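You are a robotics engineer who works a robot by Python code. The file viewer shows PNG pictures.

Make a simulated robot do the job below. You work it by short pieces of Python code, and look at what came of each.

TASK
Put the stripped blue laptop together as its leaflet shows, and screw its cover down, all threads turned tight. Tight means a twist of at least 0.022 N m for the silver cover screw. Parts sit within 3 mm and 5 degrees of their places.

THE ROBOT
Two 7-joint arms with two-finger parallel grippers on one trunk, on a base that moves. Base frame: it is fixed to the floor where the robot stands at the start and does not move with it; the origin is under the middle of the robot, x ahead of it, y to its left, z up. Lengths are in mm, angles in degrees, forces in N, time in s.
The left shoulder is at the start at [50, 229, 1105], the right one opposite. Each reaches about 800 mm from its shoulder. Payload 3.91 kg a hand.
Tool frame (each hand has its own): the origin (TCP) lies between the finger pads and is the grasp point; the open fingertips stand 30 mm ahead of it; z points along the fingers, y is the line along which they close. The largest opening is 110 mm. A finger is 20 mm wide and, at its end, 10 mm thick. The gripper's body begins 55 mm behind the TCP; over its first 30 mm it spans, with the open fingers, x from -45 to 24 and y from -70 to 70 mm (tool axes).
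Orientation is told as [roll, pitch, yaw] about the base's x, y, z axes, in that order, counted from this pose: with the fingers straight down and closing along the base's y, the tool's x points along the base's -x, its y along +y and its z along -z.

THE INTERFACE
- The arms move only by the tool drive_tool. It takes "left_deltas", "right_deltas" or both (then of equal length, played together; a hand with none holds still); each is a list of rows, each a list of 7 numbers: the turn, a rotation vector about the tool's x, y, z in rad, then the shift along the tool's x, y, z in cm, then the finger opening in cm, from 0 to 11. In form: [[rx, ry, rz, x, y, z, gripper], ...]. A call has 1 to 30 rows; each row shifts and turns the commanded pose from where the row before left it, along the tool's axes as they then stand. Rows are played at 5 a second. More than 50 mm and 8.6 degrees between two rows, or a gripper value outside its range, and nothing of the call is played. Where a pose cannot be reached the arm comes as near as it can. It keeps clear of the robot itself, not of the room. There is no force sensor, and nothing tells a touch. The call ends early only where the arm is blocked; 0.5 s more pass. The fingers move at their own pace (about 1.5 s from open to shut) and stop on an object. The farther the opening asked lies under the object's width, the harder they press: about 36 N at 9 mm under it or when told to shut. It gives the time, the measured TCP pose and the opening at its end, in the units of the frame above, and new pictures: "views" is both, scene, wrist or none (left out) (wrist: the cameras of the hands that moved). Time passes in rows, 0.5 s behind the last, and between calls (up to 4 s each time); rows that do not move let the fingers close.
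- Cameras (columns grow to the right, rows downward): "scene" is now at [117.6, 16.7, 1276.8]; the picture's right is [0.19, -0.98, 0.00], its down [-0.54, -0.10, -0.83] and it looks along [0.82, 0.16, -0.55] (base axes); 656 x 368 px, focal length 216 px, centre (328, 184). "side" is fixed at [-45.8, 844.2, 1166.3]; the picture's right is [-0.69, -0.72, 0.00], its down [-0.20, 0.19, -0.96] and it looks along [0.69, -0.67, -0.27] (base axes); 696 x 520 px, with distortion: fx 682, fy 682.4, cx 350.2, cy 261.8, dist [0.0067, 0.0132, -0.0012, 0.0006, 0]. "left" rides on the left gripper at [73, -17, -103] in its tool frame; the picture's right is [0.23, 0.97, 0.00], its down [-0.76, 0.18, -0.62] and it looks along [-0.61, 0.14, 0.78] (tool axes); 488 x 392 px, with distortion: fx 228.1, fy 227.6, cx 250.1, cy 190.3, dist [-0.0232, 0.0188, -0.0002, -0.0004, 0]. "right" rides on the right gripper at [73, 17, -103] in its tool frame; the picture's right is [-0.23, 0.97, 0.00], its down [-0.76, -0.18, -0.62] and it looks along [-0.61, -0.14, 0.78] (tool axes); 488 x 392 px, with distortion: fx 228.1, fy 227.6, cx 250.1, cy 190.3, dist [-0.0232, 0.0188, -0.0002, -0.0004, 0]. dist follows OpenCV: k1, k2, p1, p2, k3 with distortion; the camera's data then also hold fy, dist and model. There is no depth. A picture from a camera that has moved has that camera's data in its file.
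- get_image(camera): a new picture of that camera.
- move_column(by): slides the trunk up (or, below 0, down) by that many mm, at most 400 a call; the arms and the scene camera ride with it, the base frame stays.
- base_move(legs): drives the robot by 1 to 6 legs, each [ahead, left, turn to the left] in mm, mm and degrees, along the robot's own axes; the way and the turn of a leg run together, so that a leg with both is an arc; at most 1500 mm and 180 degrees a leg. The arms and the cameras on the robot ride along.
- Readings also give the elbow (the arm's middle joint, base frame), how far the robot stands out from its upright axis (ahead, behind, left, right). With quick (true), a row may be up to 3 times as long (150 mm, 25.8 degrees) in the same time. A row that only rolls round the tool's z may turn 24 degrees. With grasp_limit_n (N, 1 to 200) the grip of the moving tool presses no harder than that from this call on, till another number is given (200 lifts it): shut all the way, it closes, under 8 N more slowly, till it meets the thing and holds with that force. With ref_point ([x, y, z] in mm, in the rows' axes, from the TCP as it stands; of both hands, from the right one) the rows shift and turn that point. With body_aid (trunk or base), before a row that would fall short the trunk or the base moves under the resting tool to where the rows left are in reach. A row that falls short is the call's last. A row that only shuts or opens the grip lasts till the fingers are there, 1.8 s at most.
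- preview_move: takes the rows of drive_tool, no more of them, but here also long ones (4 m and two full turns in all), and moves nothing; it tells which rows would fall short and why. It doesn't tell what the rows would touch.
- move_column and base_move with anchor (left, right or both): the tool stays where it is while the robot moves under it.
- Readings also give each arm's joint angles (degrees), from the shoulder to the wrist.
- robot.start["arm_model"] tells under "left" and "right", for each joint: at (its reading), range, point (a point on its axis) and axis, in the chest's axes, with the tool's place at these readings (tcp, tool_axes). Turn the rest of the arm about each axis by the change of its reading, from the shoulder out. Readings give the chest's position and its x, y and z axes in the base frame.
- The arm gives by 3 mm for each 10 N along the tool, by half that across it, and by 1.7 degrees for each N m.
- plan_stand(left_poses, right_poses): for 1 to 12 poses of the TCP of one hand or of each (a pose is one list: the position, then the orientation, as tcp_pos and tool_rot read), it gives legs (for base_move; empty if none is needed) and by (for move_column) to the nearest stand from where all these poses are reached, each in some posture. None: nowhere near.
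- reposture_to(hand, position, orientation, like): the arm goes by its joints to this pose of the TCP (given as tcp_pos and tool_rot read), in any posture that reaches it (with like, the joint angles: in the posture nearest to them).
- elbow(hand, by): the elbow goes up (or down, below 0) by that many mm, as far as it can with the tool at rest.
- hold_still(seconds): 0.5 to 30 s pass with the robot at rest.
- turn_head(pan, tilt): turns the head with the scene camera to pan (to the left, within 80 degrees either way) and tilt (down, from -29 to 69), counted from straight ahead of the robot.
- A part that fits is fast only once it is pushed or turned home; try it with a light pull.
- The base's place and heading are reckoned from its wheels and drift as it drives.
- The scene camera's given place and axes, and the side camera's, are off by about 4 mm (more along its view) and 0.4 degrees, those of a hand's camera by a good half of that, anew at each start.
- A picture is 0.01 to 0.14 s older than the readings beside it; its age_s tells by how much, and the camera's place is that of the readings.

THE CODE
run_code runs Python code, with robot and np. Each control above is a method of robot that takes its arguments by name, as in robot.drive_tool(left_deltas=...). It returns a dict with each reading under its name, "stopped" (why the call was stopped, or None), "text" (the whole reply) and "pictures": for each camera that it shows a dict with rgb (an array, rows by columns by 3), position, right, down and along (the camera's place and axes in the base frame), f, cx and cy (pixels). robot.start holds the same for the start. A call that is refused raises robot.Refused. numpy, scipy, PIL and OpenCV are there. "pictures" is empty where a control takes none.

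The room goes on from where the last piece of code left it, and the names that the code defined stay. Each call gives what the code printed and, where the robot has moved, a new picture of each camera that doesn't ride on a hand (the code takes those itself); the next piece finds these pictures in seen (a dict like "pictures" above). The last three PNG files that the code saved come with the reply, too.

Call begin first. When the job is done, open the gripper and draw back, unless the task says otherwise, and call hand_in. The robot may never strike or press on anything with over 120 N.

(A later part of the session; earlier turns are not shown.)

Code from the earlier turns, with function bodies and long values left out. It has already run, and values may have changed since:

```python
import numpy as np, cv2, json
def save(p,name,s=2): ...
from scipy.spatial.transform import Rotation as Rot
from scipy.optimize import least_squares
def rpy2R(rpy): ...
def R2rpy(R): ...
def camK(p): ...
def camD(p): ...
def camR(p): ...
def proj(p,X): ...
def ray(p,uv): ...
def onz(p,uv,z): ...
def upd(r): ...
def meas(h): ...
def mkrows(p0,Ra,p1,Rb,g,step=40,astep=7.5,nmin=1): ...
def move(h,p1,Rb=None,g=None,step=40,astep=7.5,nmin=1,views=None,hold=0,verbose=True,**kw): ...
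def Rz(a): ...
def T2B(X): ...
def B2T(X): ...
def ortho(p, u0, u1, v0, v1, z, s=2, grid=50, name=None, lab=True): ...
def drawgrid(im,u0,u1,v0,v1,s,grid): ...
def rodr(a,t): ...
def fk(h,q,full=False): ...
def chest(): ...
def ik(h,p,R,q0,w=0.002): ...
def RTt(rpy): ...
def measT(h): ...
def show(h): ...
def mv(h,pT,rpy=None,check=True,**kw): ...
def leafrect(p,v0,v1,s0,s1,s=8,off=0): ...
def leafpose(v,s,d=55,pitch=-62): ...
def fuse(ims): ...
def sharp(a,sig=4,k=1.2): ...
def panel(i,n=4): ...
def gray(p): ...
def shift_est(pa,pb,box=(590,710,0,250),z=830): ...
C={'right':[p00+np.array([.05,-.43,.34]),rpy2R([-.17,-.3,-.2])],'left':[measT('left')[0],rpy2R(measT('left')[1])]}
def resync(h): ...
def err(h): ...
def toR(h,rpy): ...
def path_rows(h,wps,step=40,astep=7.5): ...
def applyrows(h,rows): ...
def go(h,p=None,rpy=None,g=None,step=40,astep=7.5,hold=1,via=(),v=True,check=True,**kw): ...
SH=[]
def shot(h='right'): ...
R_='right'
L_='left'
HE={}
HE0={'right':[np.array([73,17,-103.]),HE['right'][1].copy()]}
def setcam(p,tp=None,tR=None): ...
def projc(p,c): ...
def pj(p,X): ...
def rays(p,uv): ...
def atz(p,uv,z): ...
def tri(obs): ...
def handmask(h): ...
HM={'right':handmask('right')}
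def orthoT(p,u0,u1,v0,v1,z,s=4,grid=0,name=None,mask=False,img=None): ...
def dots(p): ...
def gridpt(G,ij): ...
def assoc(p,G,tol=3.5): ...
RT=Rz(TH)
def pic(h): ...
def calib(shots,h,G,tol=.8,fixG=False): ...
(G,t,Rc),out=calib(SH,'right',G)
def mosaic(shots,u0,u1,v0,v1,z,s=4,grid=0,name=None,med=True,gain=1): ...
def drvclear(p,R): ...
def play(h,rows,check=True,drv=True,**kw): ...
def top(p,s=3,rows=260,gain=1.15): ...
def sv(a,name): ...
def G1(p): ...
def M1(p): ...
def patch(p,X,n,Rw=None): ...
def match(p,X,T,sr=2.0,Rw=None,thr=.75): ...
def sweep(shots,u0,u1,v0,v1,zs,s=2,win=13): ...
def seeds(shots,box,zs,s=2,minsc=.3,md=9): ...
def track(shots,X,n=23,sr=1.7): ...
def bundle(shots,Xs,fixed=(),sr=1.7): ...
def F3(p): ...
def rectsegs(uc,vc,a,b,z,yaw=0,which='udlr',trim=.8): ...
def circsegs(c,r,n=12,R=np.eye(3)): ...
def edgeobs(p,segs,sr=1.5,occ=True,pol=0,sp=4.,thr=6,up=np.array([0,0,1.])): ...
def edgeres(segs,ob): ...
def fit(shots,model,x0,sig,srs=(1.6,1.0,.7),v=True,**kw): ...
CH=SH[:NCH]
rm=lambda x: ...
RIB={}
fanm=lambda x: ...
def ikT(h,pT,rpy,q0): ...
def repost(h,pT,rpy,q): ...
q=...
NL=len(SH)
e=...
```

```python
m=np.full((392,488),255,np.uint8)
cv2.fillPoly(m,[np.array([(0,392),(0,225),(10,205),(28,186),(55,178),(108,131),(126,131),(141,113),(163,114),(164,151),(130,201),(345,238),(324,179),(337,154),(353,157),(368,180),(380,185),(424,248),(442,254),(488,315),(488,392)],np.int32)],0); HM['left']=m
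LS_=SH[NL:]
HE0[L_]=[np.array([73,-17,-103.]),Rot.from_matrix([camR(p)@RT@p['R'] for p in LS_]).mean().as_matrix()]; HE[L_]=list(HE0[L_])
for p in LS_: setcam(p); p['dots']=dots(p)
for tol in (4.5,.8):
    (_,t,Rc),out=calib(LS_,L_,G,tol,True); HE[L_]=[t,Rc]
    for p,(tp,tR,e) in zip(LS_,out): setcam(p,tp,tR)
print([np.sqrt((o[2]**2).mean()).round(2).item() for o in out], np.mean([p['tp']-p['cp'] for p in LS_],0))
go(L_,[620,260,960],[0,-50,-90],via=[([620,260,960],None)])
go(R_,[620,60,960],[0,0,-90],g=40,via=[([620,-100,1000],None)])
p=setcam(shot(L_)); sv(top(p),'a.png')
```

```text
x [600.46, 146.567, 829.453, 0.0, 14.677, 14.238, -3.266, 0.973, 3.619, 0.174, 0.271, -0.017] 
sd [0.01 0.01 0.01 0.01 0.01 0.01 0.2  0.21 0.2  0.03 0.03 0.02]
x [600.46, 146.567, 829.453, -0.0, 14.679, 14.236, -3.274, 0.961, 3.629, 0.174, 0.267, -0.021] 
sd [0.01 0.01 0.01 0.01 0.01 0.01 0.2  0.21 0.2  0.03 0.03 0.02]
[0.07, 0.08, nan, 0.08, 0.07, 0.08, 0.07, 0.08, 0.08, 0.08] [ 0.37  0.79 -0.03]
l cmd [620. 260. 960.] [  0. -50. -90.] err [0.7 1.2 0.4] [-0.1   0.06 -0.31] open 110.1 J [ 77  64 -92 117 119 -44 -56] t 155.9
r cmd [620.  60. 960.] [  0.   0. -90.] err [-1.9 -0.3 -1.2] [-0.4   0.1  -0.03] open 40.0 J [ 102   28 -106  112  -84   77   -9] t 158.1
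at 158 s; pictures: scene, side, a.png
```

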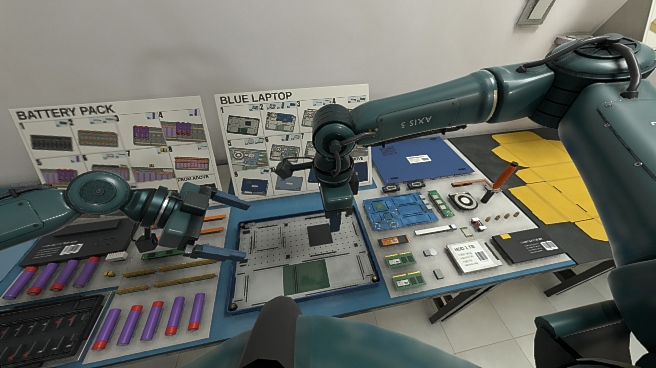

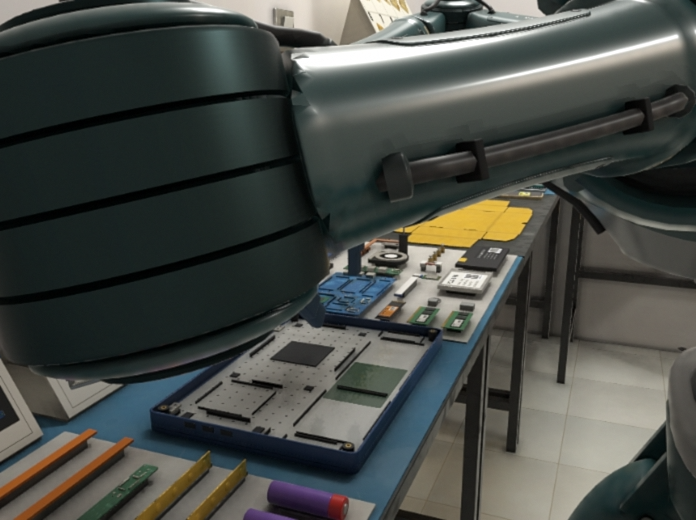

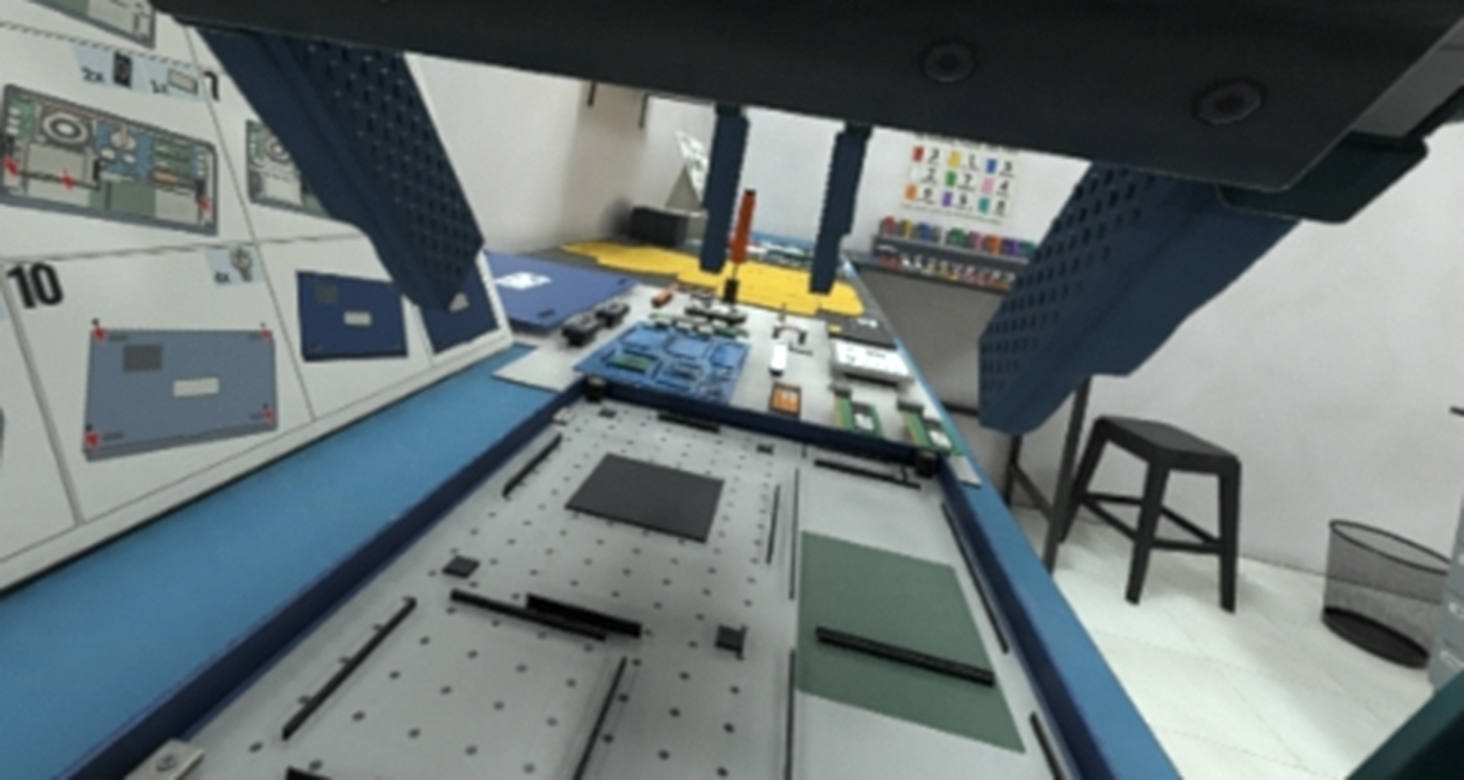

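```python
go(L_,[600,400,1050],[0,0,0],via=[([620,330,1020],[0,-30,-70])])
def planeview(p,O,ex,ey,w,h,s=8,tool=False,grid=5,gain=1.3):
    # picture right = ex, down = ey, O = top-left corner
    xx,yy=np.meshgrid((np.arange(int(w*s))+.5)/s,(np.arange(int(h*s))+.5)/s)
    X=np.array(O,float)+xx.reshape(-1,1)*np.array(ex)+yy.reshape(-1,1)*np.array(ey)
    if tool: t,Rc=HE[p['h']]; uv=projc(p,(X-t)@Rc.T)
    else: uv=pj(p,X)
    uv=uv.astype(np.float32); im=cv2.remap(p['rgb'],uv[:,0].reshape(xx.shape),uv[:,1].reshape(xx.shape),cv2.INTER_CUBIC)
    im=np.clip(im.astype(np.float32)*gain,0,255).astype(np.uint8)
    if grid:
        for a in np.arange(0,w,grid):
            for b in np.arange(0,h,grid): cv2.drawMarker(im,(int(a*s),int(b*s)),(255,0,255),cv2.MARKER_CROSS,4,1)
        for a in np.arange(0,w,grid*2): cv2.putText(im,'%d'%round((np.array(O)+a*np.array(ex))@np.abs(ex)),(int(a*s)-10,12),0,.4,(255,255,0),1,cv2.LINE_AA)
        for b in np.arange(0,h,grid*2): cv2.putText(im,'%d'%round((np.array(O)+b*np.array(ey))@np.abs(ey)),(0,int(b*s)+4),0,.4,(255,255,0),1,cv2.LINE_AA)
    return im
go(R_,[620,60,900],[0,0,-90],g=40)
p40=setcam(shot())
go(R_,g=110,hold=6); p110=setcam(shot())
a=np.hstack([planeview(p40,(10,-45,-30),(0,1,0),(0,0,1),90,70,8,True,gain=1.8),planeview(p110,(-20,-55,-30),(1,0,0),(0,0,1),40,70,8,True,gain=1.8),planeview(p110,(-20,55,-30),(1,0,0),(0,0,1),40,70,8,True,gain=1.8)])
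sv(np.vstack([a,top(p40,1360/488)]),'a.png')
```

```text
l cmd [ 600.  400. 1050.] [0. 0. 0.] err [0.2 1.  0.2] [-0.2   0.   -0.03] open 110.1 J [108  66 -96 123 102 -94  57] t 161.4
r cmd [620.  60. 900.] [  0.   0. -90.] err [-1.6  0.8 -1.1] [-0.4   0.1  -0.03] open 40.0 J [  95   27 -111  110  -92   71   -7] t 162.2
r cmd [620.  60. 900.] [  0.   0. -90.] err [-2.3  0.9 -0. ] [-0.4   0.1  -0.03] open 109.6 J [  95   27 -111  111  -92   71   -7] t 164.6
at 165 s; pictures: scene, side, a.png
```

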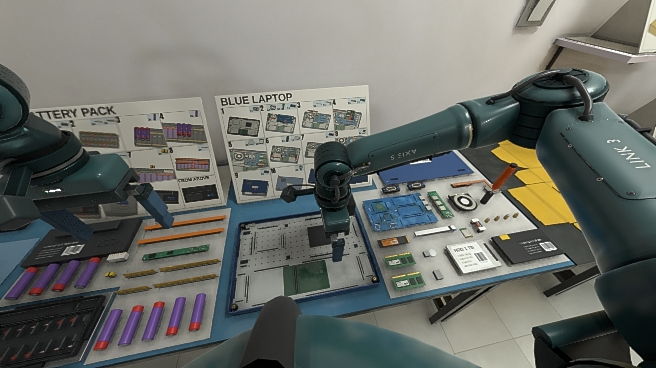

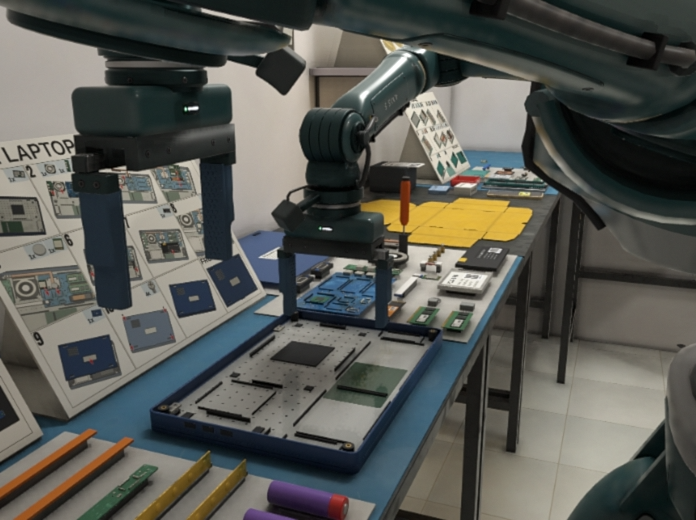

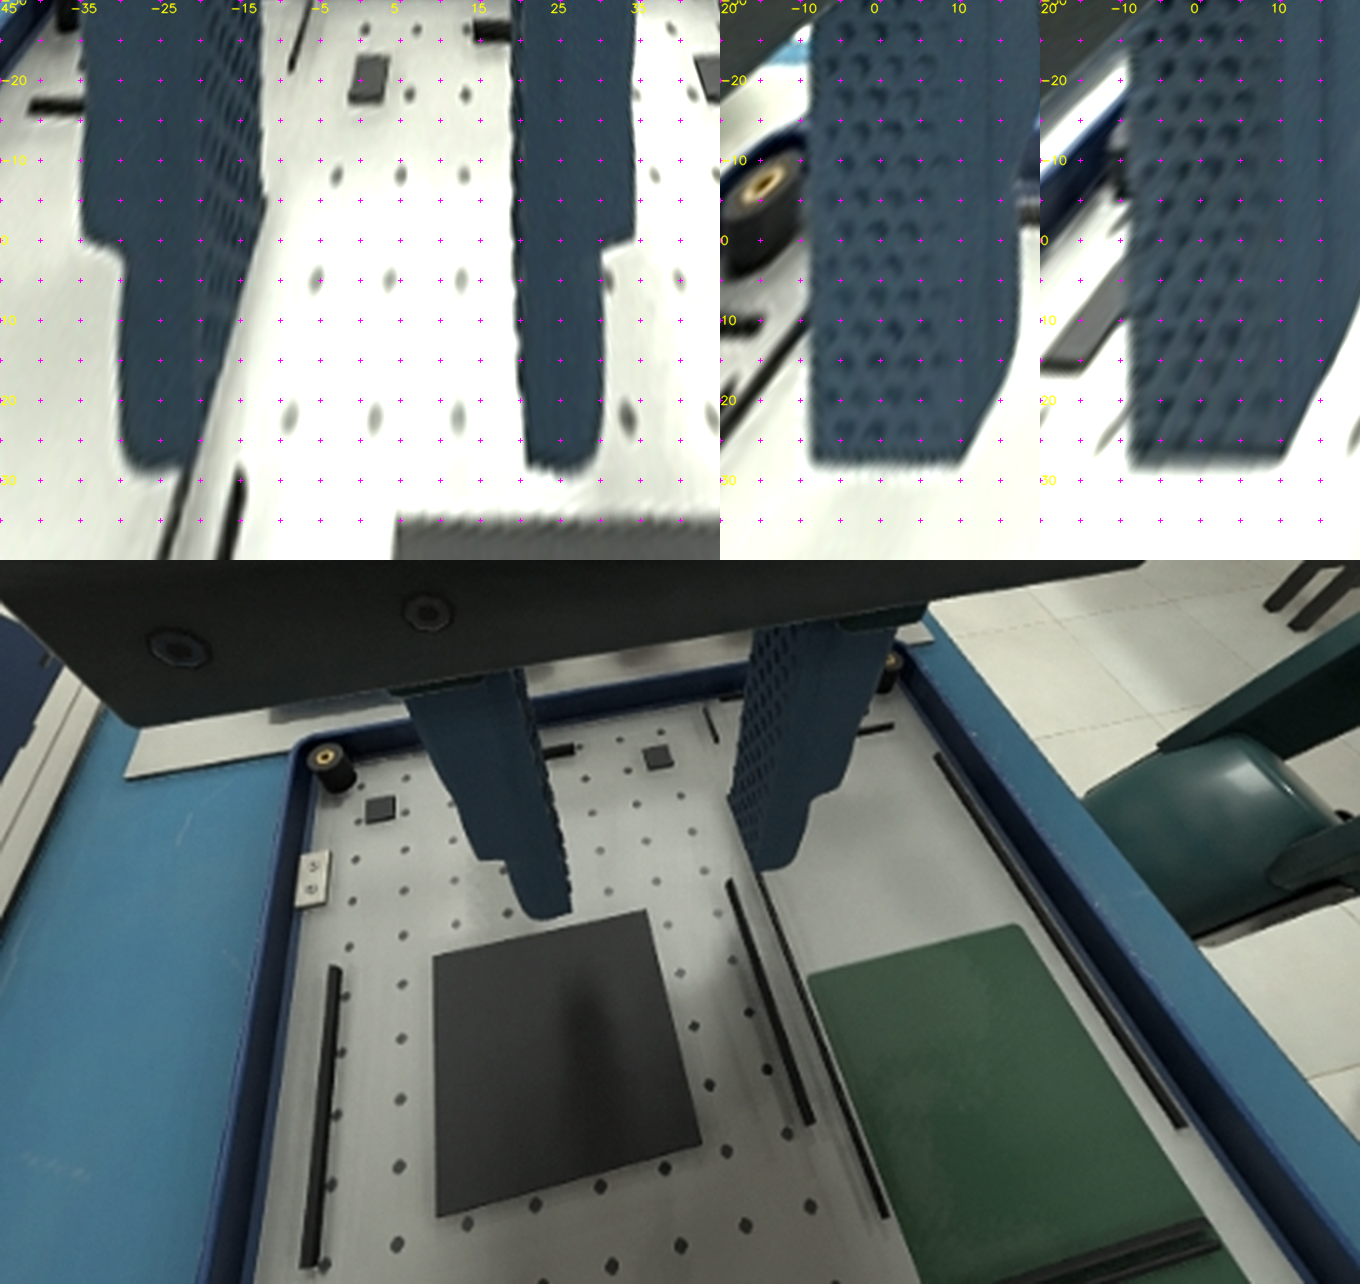

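```python
def mklm(shots,X,n=23):
    cand=[(np.linalg.norm(p['pos']-X)**2/(p['pos'][2]-X[2]),k) for k,p in enumerate(shots)]
    Ts=[]
    for _,k in sorted(cand):
        T=patch(shots[k],X,n)
        if T is not None and T.std()>3: Ts.append((T-T.mean())/T.std())
        if len(Ts)>=4: break
    if not Ts: return None
    return (np.array(X,float),np.mean(Ts,0).astype(np.float32))
LM={}
ijs=np.array([(i,j) for i in range(8) for j in range(-11,10)],float); cnt={}
for p in CH:
    for ij in assoc(p,G,.8)[0]: cnt[tuple(ij)]=cnt.get(tuple(ij),0)+1
LM['dots']=[mklm(CH,gridpt(G,np.array([k]))[0],15) for k,c in cnt.items() if c>=3]; LM['dots']=[l for l in LM['dots'] if l]
SEG={}
SEG['pad']=[s+({'pol':1,'occ':True},) for k in('pad','p1','p3','q2') for s in rectsegs(*RIB[k])]
def locate(p,lms,segs=(),srs=(2.5,1.0),v=False):
    tp0=p.get('prior',.6*p['cp']+.4*p['tcp']); x=np.zeros(6)
    def st(x): setcam(p,tp0+x[:3],Rot.from_rotvec(np.radians(x[3:])).as_matrix()@p['R'])
    for sr in srs:
        st(x); Xs=[];uv=[]
        if len(lms):
            A=np.array([l[0] for l in lms]); c=(A-p['pos'])@p['Rc'].T; q=projc(p,c)
            for i in np.where((c[:,2]>20)&(np.abs(c[:,0])<1.3*c[:,2])&(q[:,0]>2)&(q[:,0]<486)&(q[:,1]>2)&(q[:,1]<300))[0]:
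                m=match(p,lms[i][0],lms[i][1],sr,lms[i][2] if len(lms[i])>2 else None)
                if m is not None: Xs.append(lms[i][0]); uv.append(m[0])
        ob=edgeobs(p,segs,min(sr,1.8),sp=6,thr=10) if len(segs) else []
        t,Rc=HE[p['h']]; obt=[(o[0],p['Rc']@o[2]) for o in ob]
        def f(x):
            st(x); r=[x[:3]/1.0,x[3:]/.07]
            if Xs: r.append((pj(p,Xs)-np.array(uv)).ravel()/.2)
            if ob: r.append(edgeres(segs,[(k,p['pos'],p['Rc'].T@d) for k,d in obt])/.25)
            return np.concatenate(r)
        s=least_squares(f,x,loss='soft_l1'); x=s.x
    r=f(x); p['sd']=np.sqrt(np.diag(np.linalg.inv(s.jac.T@s.jac)))[:3]; p['n']=(len(Xs),len(ob)); p['med']=np.median(np.abs(r[6:])) if len(r)>6 else 9
    if v: print('  loc',p['tp'].round(2),'-cmd',(p['tp']-p['cp']).round(2),'sd',p['sd'].round(2),'n',p['n'],'med %.2f'%p['med'])
    return p
def grip_mask(h,op,extra=()):
    m=np.full((392,488),255,np.uint8); t,Rc=HE[h]; q=SH[0]
    boxes=[((-45,-70,-85),(24.5,70,-54))]
    for sgn in(1,-1):
        y0=sgn*(op/2-.5); boxes+=[((-10.5,y0,-56),(10.5,sgn*(op/2+10.8),30.3)),((-10.5,y0,-56),(10.5,sgn*(op/2+15.6),2)),((-14,y0,-60),(16,sgn*(op/2+22),-43))]
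    for lo,hi in boxes:
        P=np.array([[a,b,c] for a in(lo[0],hi[0]) for b in(lo[1],hi[1]) for c in(lo[2],hi[2])],float); cc=(P-t)@Rc.T
        uv=np.c_[cc[:,0]/cc[:,2]*228+249.6,cc[:,1]/cc[:,2]*227.6+189.8]
        cv2.fillConvexPoly(m,cv2.convexHull(np.round(uv).astype(np.int32)),0)
    m[290:]=0
    return m
_shot=shot
def shot(h='right'):
    p=_shot(h); p['mask']=grip_mask(h,p['open']); return setcam(p)
go(R_,[650,86,872],[0,0,-90],g=30,hold=3)
for z in (868,866,864.5,863,861.8,860.6,859.4,858.2,860,862,864,870):
    go(R_,[650,86,z],v=False); p=shot(); locate(p,LM['dots'],SEG['pad'],v=True); print(z,'read',p['tcp']-p['cp'],R2rpy(p['tR']))
a=p['rgb'].copy(); a[p['mask']==0]//=2; a[p['mask']==0,0]+=60; save(a,'a.png',2)
```

```text
r cmd [650.  86. 872.] [  0.   0. -90.] err [-1.   0.2 -0.4] [ 0.    0.1  -0.03] open 29.9 J [  91   21 -111  100  -93   70  -11] t 165.9
  loc [648.9   86.41 868.18] -cmd [-1.1   0.41  0.18] sd [0.05 0.04 0.06] n (34, 14) med 0.16
868 read [-0.04  0.66 -0.7 ] [ -0.     0.   -90.03]
  loc [650.07  86.16 866.04] -cmd [0.07 0.16 0.04] sd [0.05 0.04 0.06] n (34, 13) med 0.16
866 read [-0.51 -0.11  0.8 ] [ -0.    -0.04 -90.01]
  loc [649.72  86.25 864.01] -cmd [-0.28  0.25 -0.49] sd [0.05 0.04 0.06] n (33, 14) med 0.18
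864.5 read [-0.96 -0.12 -0.9 ] [ -0.07   0.   -90.01]
  loc [649.6   86.25 863.12] -cmd [-0.4   0.25  0.12] sd [0.05 0.04 0.06] n (33, 14) med 0.19
863 read [-0.76  1.   -0.  ] [  0.01   0.01 -90.03]
  loc [649.69  86.3  861.74] -cmd [-0.31  0.3  -0.06] sd [0.05 0.04 0.06] n (32, 14) med 0.16
861.8 read [-0.34  0.25 -0.3 ] [ -0.08   0.01 -90.01]
  loc [649.59  85.88 861.36] -cmd [-0.41 -0.12  0.76] sd [0.05 0.04 0.06] n (32, 14) med 0.19
860.6 read [-0.42 -0.16  0.5 ] [  0.01   0.03 -90.  ]
  loc [649.61  85.88 861.34] -cmd [-0.39 -0.12  1.94] sd [0.05 0.04 0.06] n (32, 14) med 0.17
859.4 read [-0.42 -0.16  1.7 ] [  0.01   0.02 -90.  ]
  loc [649.61  85.89 861.33] -cmd [-0.39 -0.11  3.13] sd [0.05 0.04 0.06] n (32, 14) med 0.17
858.2 read [-0.42 -0.16  2.9 ] [  0.01   0.02 -90.  ]
  loc [649.61  85.89 861.34] -cmd [-0.39 -0.11  1.34] sd [0.05 0.03 0.06] n (32, 14) med 0.17
860 read [-0.42 -0.16  1.1 ] [  0.01   0.02 -90.01]
  loc [649.61  85.89 861.35] -cmd [-0.39 -0.11 -0.65] sd [0.05 0.03 0.06] n (32, 14) med 0.19
862 read [-0.42 -0.16 -0.9 ] [  0.01   0.01 -90.01]
  loc [649.54  85.77 863.31] -cmd [-0.46 -0.23 -0.69] sd [0.05 0.04 0.06] n (33, 14) med 0.16
864 read [-1.08 -0.62 -1.7 ] [  0.01   0.   -90.03]
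  loc [649.64  86.78 869.45] -cmd [-0.36  0.78 -0.55] sd [0.05 0.04 0.06] n (33, 16) med 0.15
870 read [-0.62  0.6  -3.3 ] [ -0.08   0.02 -90.04]
at 172 s; pictures: scene, side, a.png
```

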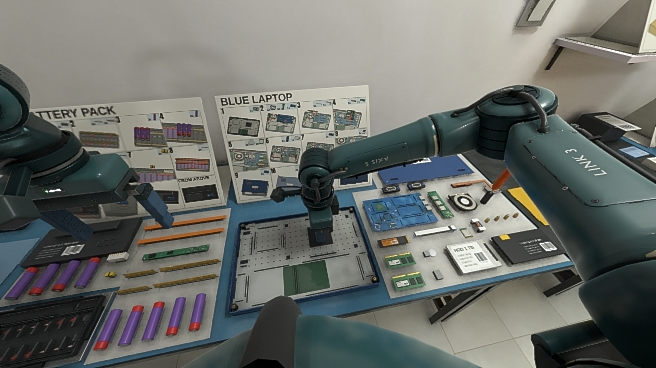

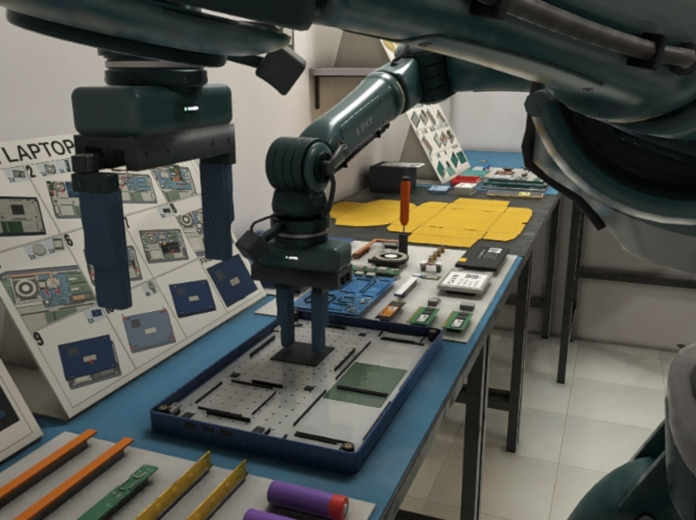

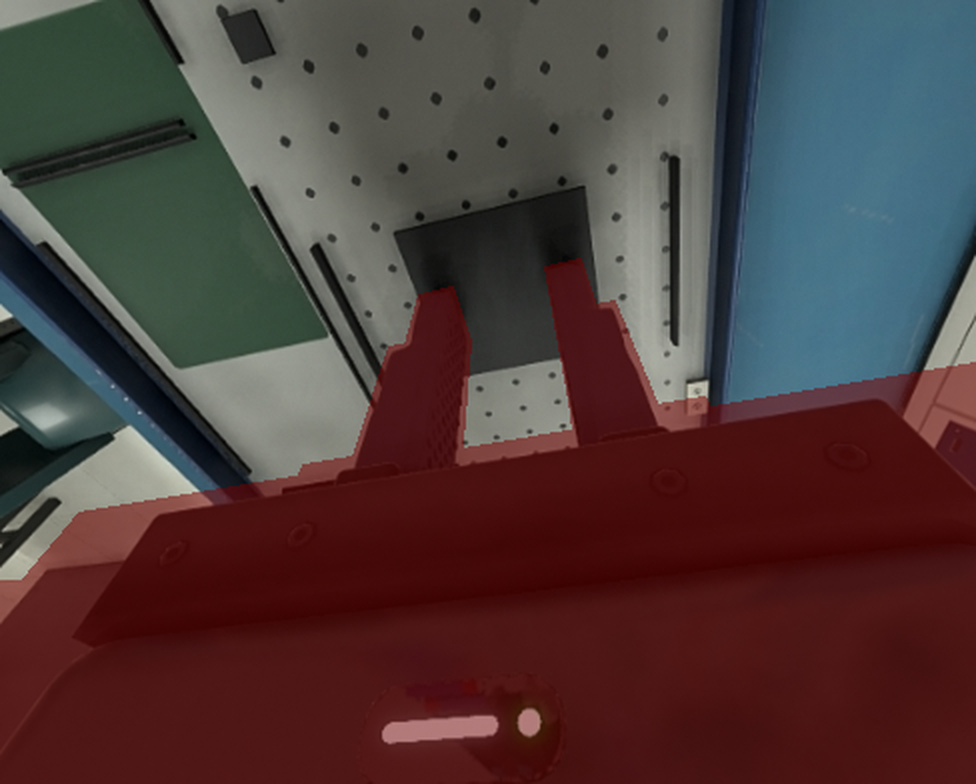

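```python
go(R_,[640,80,930],[0,0,0],via=[([650,86,930],None)])
go(L_,[640,290,1030],[0,-62,-90],via=[([620,360,1050],[0,-30,-70])],hold=2)
p=shot(L_)
a=planeview(p,(640-130,80,930+200),(1,0,0),(0,0,-1),240,240,4,grid=10)
sv(a,'a.png'); sv(top(p),'b.png')
```

```text
r cmd [640.  80. 930.] [-0.  0. -0.] err [-2.6 -0.5 -0.3] [ 0.1   0.1  -0.13] open 29.9 J [  97   24 -107  105  -87   75 -100] t 175.8
l cmd [ 640.  290. 1030.] [ -0. -62. -90.] err [0.7 1.4 1.1] [-0.1  -0.19  0.02] open 110.1 J [ 77  69 -85 112 140 -50 -71] t 179.7
at 180 s; pictures: scene, side, a.png, b.png
```

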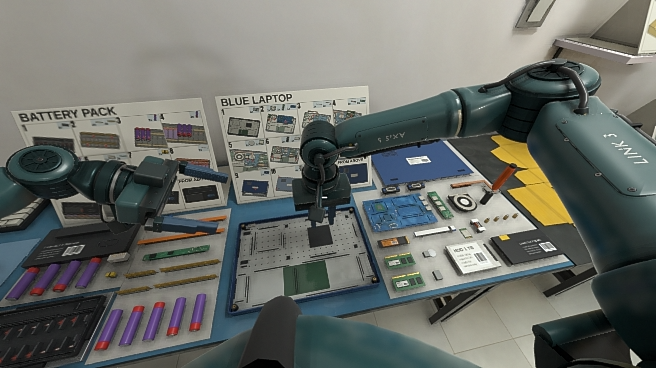

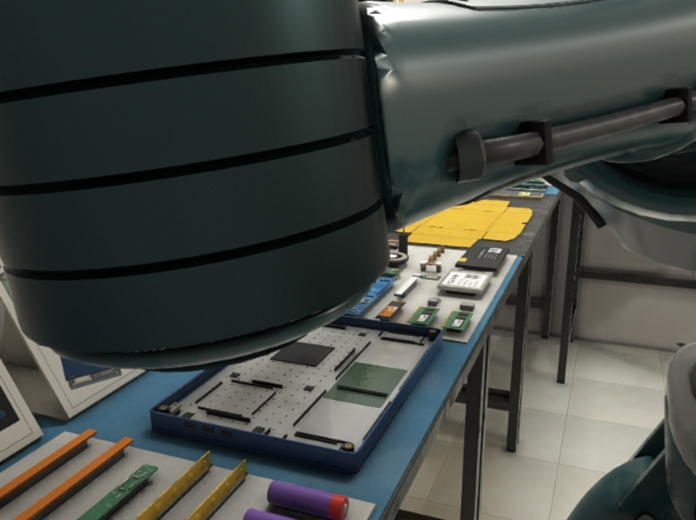

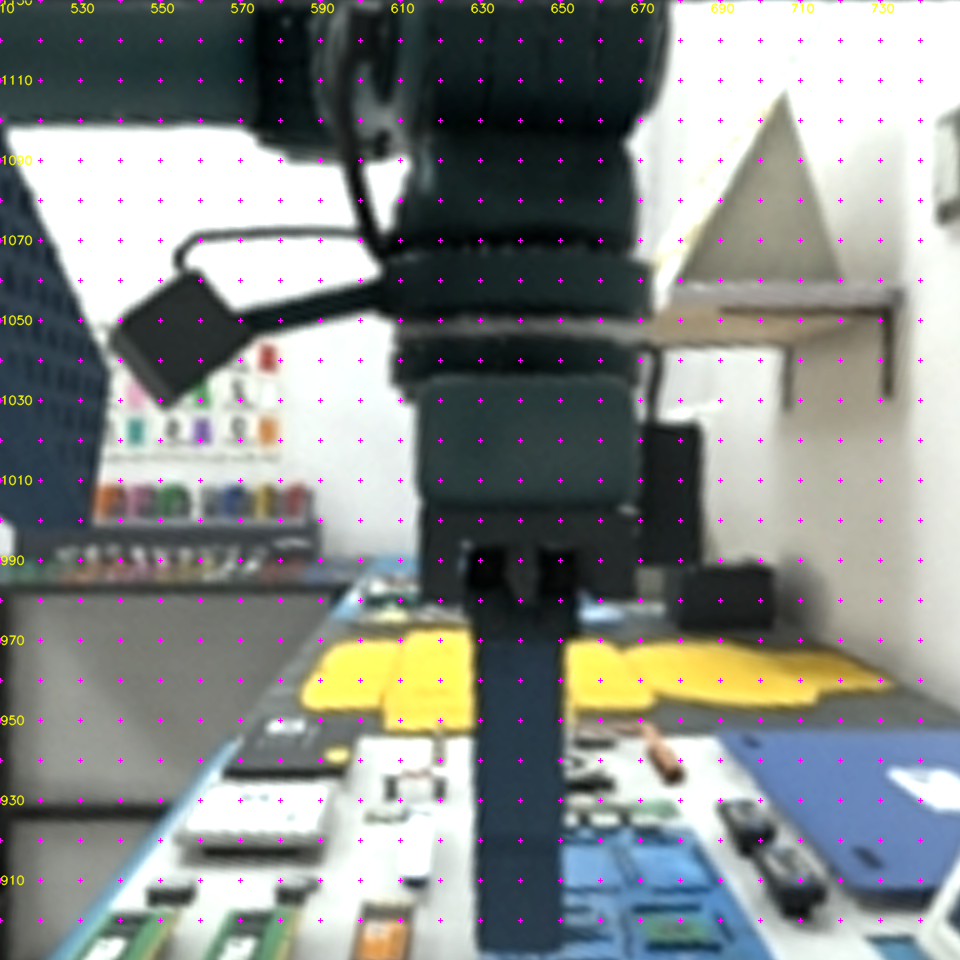

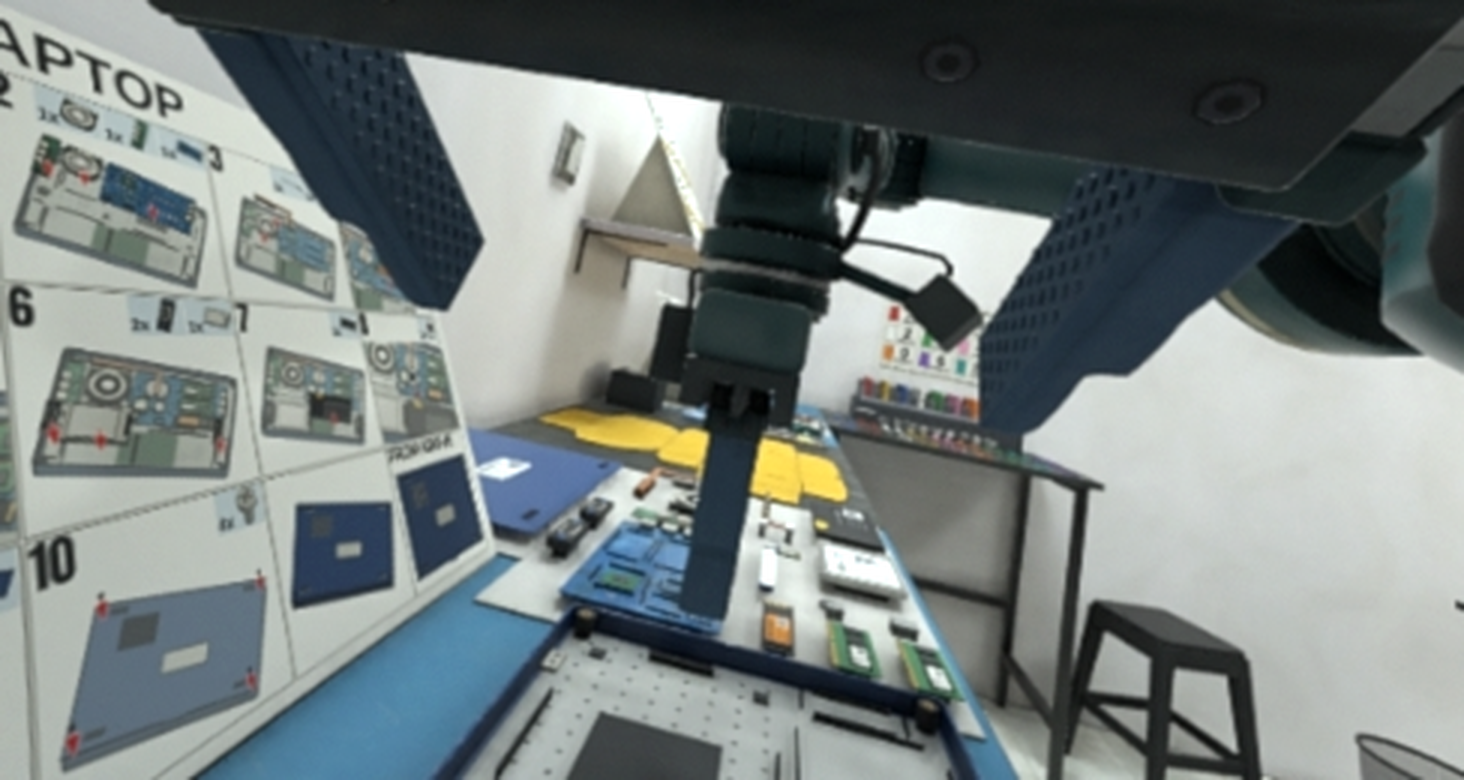

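```python
go(L_,[580,470,1150],[0,0,0],via=[([620,360,1080],[0,-30,-70])])
go(R_,[640,-100,950],[0,0,-90],g=110)
N2=len(SH)
for pp,rp,via in [([690,-320,900],[0,0,-90],[([690,-320,950],None)]),([740,-330,910],[0,0,-120],[]),([770,-370,920],[0,0,-150],[]),([780,-430,920],[0,0,-165],[]),([770,-470,910],[0,10,-135],[([790,-470,920],None)]),
     ([720,-440,1030],[0,10,-90],[([780,-460,1030],None)]),([600,-420,1030],[0,15,-90],[]),([560,-400,900],[0,0,-90],[([560,-400,1030],None)]),([550,-470,910],[0,10,-90],[]),([590,-400,900],[0,0,-45],[([560,-400,900],[0,0,-60])]),
     ([610,-320,900],[0,0,-45],[]),([680,-300,900],[0,10,-20],[]),([640,-310,910],[0,0,-135],[([640,-290,920],[0,0,-90])]),([560,-290,900],[0,0,-150],[]),([560,-200,900],[0,0,-150],[])]:
    try: go(R_,pp,rp,hold=2,v=False,via=via); shot()
    except RuntimeError as e: print(pp,rp,str(e)[:150])
sv(np.vstack([top(SH[N2]),top(SH[N2+3])]),'a.png'); sv(np.vstack([top(SH[N2+7]),top(SH[N2+9])]),'b.png')
```

```text
l cmd [ 580.  470. 1150.] [0. 0. 0.] err [ 0.4  0.9 -2.4] [ 0.   -0.1   0.17] open 110.1 J [ 112   74  -82  116  109 -113   47] t 183.7
r cmd [ 640. -100.  950.] [  0.   0. -90.] err [-0.3  1.3 -0.9] [-0.1   0.1  -0.03] open 109.3 J [ 101   56 -109  115  -88   78  -32] t 186.7
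[770, -470, 910] [0, 10, -135] right hand would fall short: row 1, 2 (row 1: the arm is stretched; short by 13.0 mm and 0.0 degrees; no clear posture reaches the last pose from here
[720, -440, 1030] [0, 10, -90] right hand would fall short: row 2, 3 (row 2: the arm is stretched; short by 17.0 mm and 0.0 degrees; another posture of the arm reaches the last pose
[600, -420, 1030] [0, 15, -90] driver too near at [ 709.09 -426.06  963.33]
[560, -400, 900] [0, 0, -90] driver too near at [ 696.19 -418.57  961.9 ]
[550, -470, 910] [0, 10, -90] driver too near at [ 738.18 -437.27  918.18]
[590, -400, 900] [0, 0, -45] driver too near at [ 740.89 -424.67  916.44]
[610, -320, 900] [0, 0, -45] driver too near at [ 737.5 -402.5  915. ]
[680, -300, 900] [0, 10, -20] driver too near at [ 748.33 -388.83  913.67]
[640, -310, 910] [0, 0, -135] driver too near at [ 640. -310.  910.]
[560, -290, 900] [0, 0, -150] driver too near at [ 727.62 -396.67  915.24]
[560, -200, 900] [0, 0, -150] driver too near at [ 715.83 -362.92  914.17]
Traceback (most recent call last):
  File "code35", line 10, in <module>
    sv(np.vstack([top(SH[N2]),top(SH[N2+3])]),'a.png'); sv(np.vstack([top(SH[N2+7]),top(SH[N2+9])]),'b.png')
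                                                                          ~~^^^^^^
IndexError: list index out of range
at 193 s; pictures: scene, side, a.png
```

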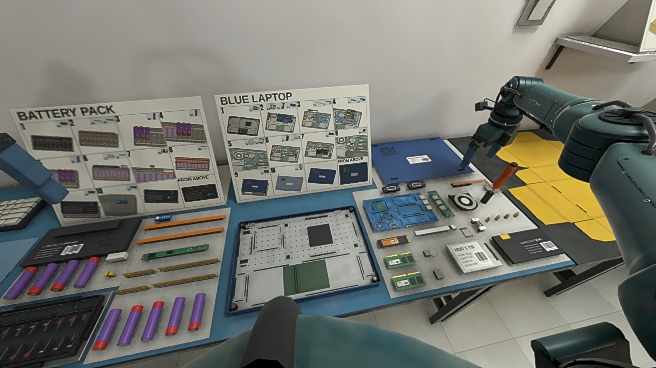

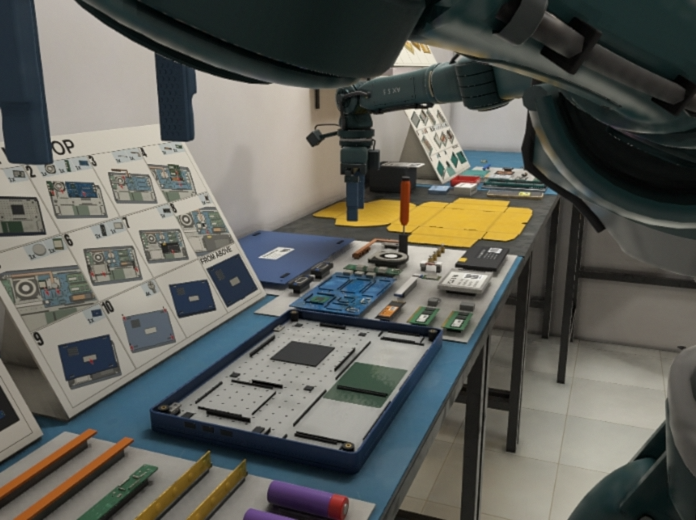

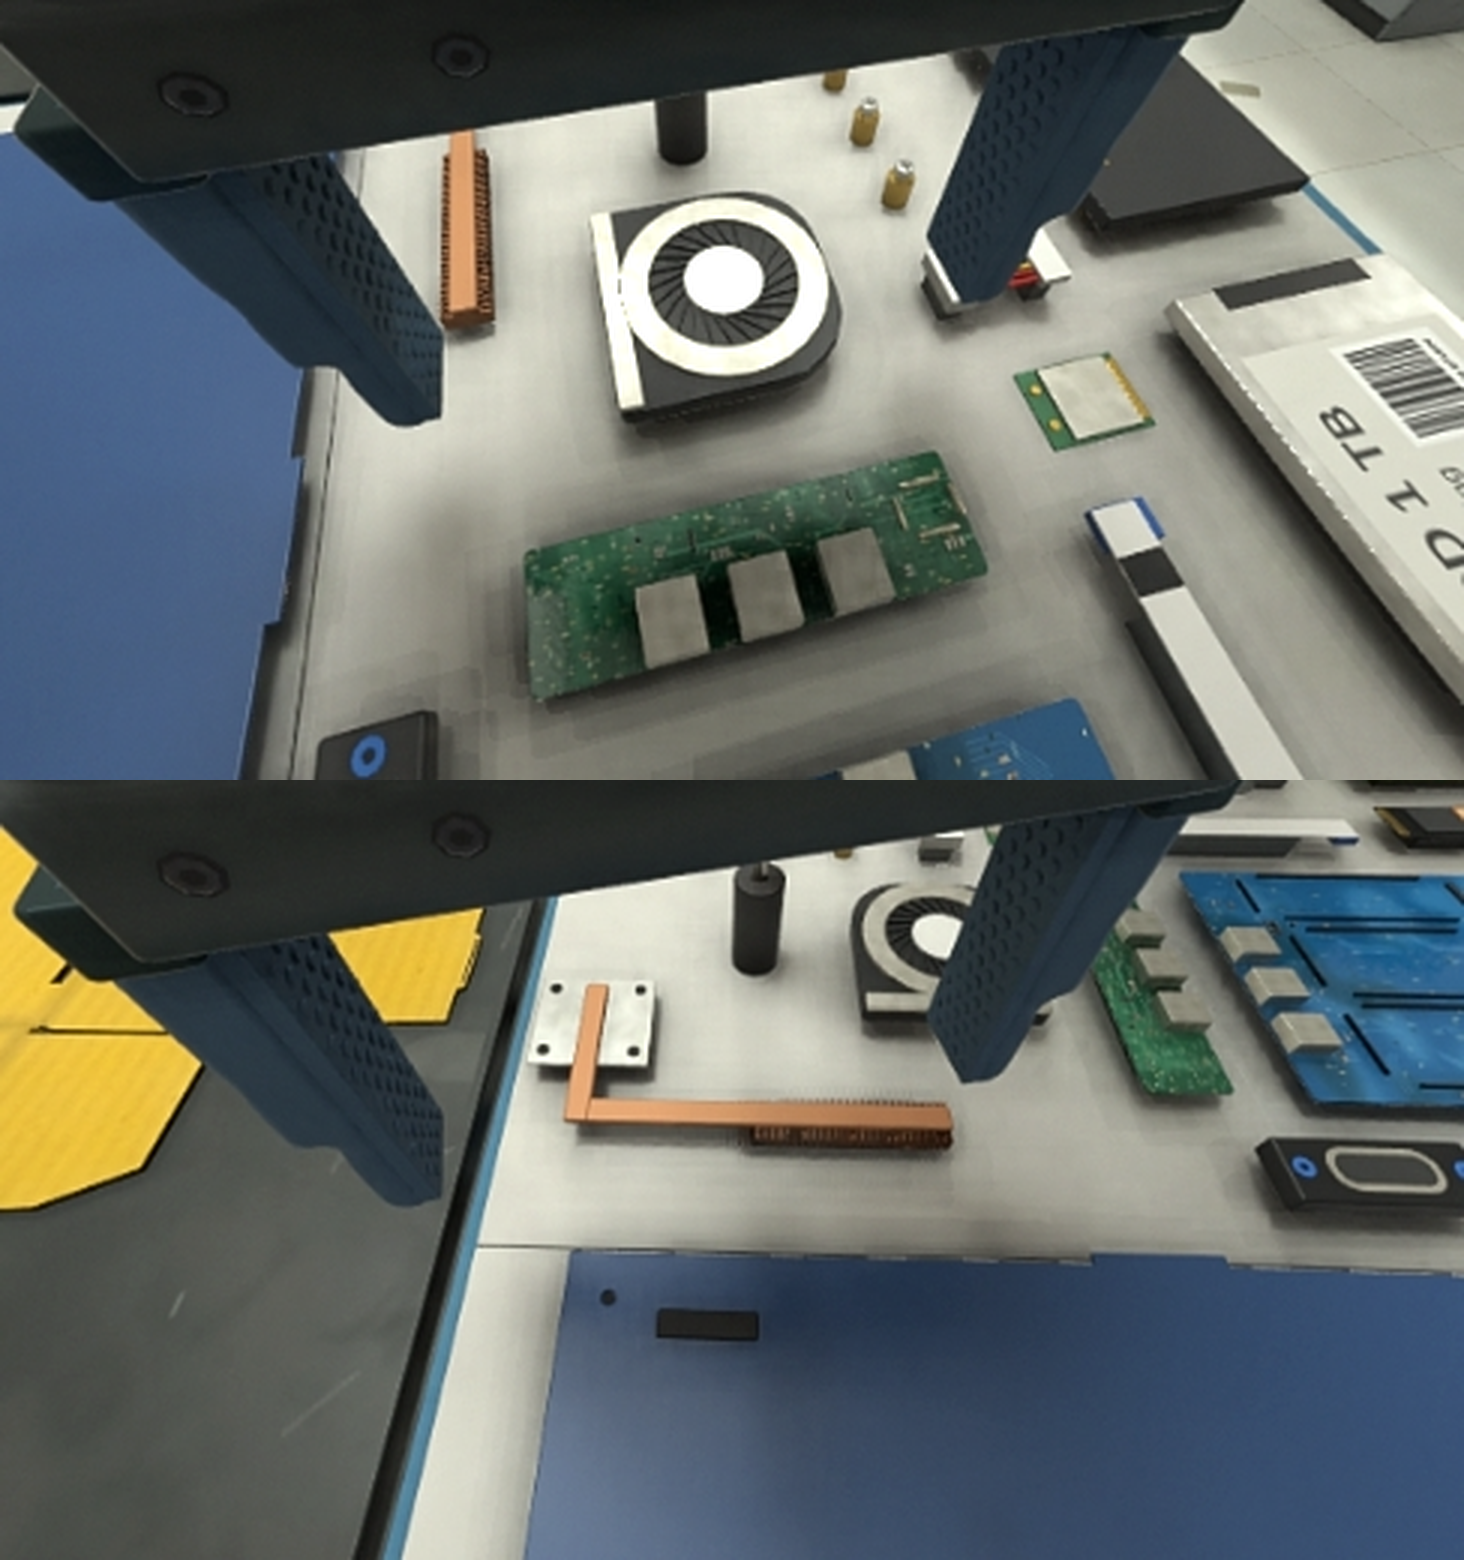

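```python
go(R_,[740,-300,930],[0,0,-120],via=[([775,-360,925],[0,0,-150])])
for pp,rp,via in [([680,-290,900],[0,10,-20],[([700,-280,930],[0,0,-90])]),([610,-310,900],[0,0,-45],[]),([570,-400,900],[0,0,-45],[([560,-320,900],None)]),([555,-400,900],[0,0,-90],[([545,-400,900],None)]),([545,-470,910],[0,10,-90],[]),
   ([600,-420,1030],[0,15,-90],[([545,-440,1030],None)]),([680,-440,1030],[0,15,-90],[]),([560,-290,900],[0,0,-150],[([580,-280,1030],[0,0,-90]),([560,-280,930],[0,0,-120])]),([560,-200,900],[0,0,-150],[]),([620,-200,900],[0,0,-165],[])]:
    try: go(R_,pp,rp,hold=2,v=False,via=via); shot()
    except RuntimeError as e: print(pp,rp,str(e)[:150]); break
print(len(SH)-N2)
sv(np.vstack([top(SH[N2+6]),top(SH[N2+7])]),'a.png'); sv(np.vstack([top(SH[-3]),top(SH[-2])]),'b.png')
```

```text
r cmd [ 740. -300.  930.] [   0.   -0. -120.] err [-0.6 -1.   0.6] [-0.31  0.06  0.17] open 109.3 J [  98   60 -110   76  -83   78  -46] t 194.6
14
at 213 s; pictures: scene, side, a.png, b.png
```

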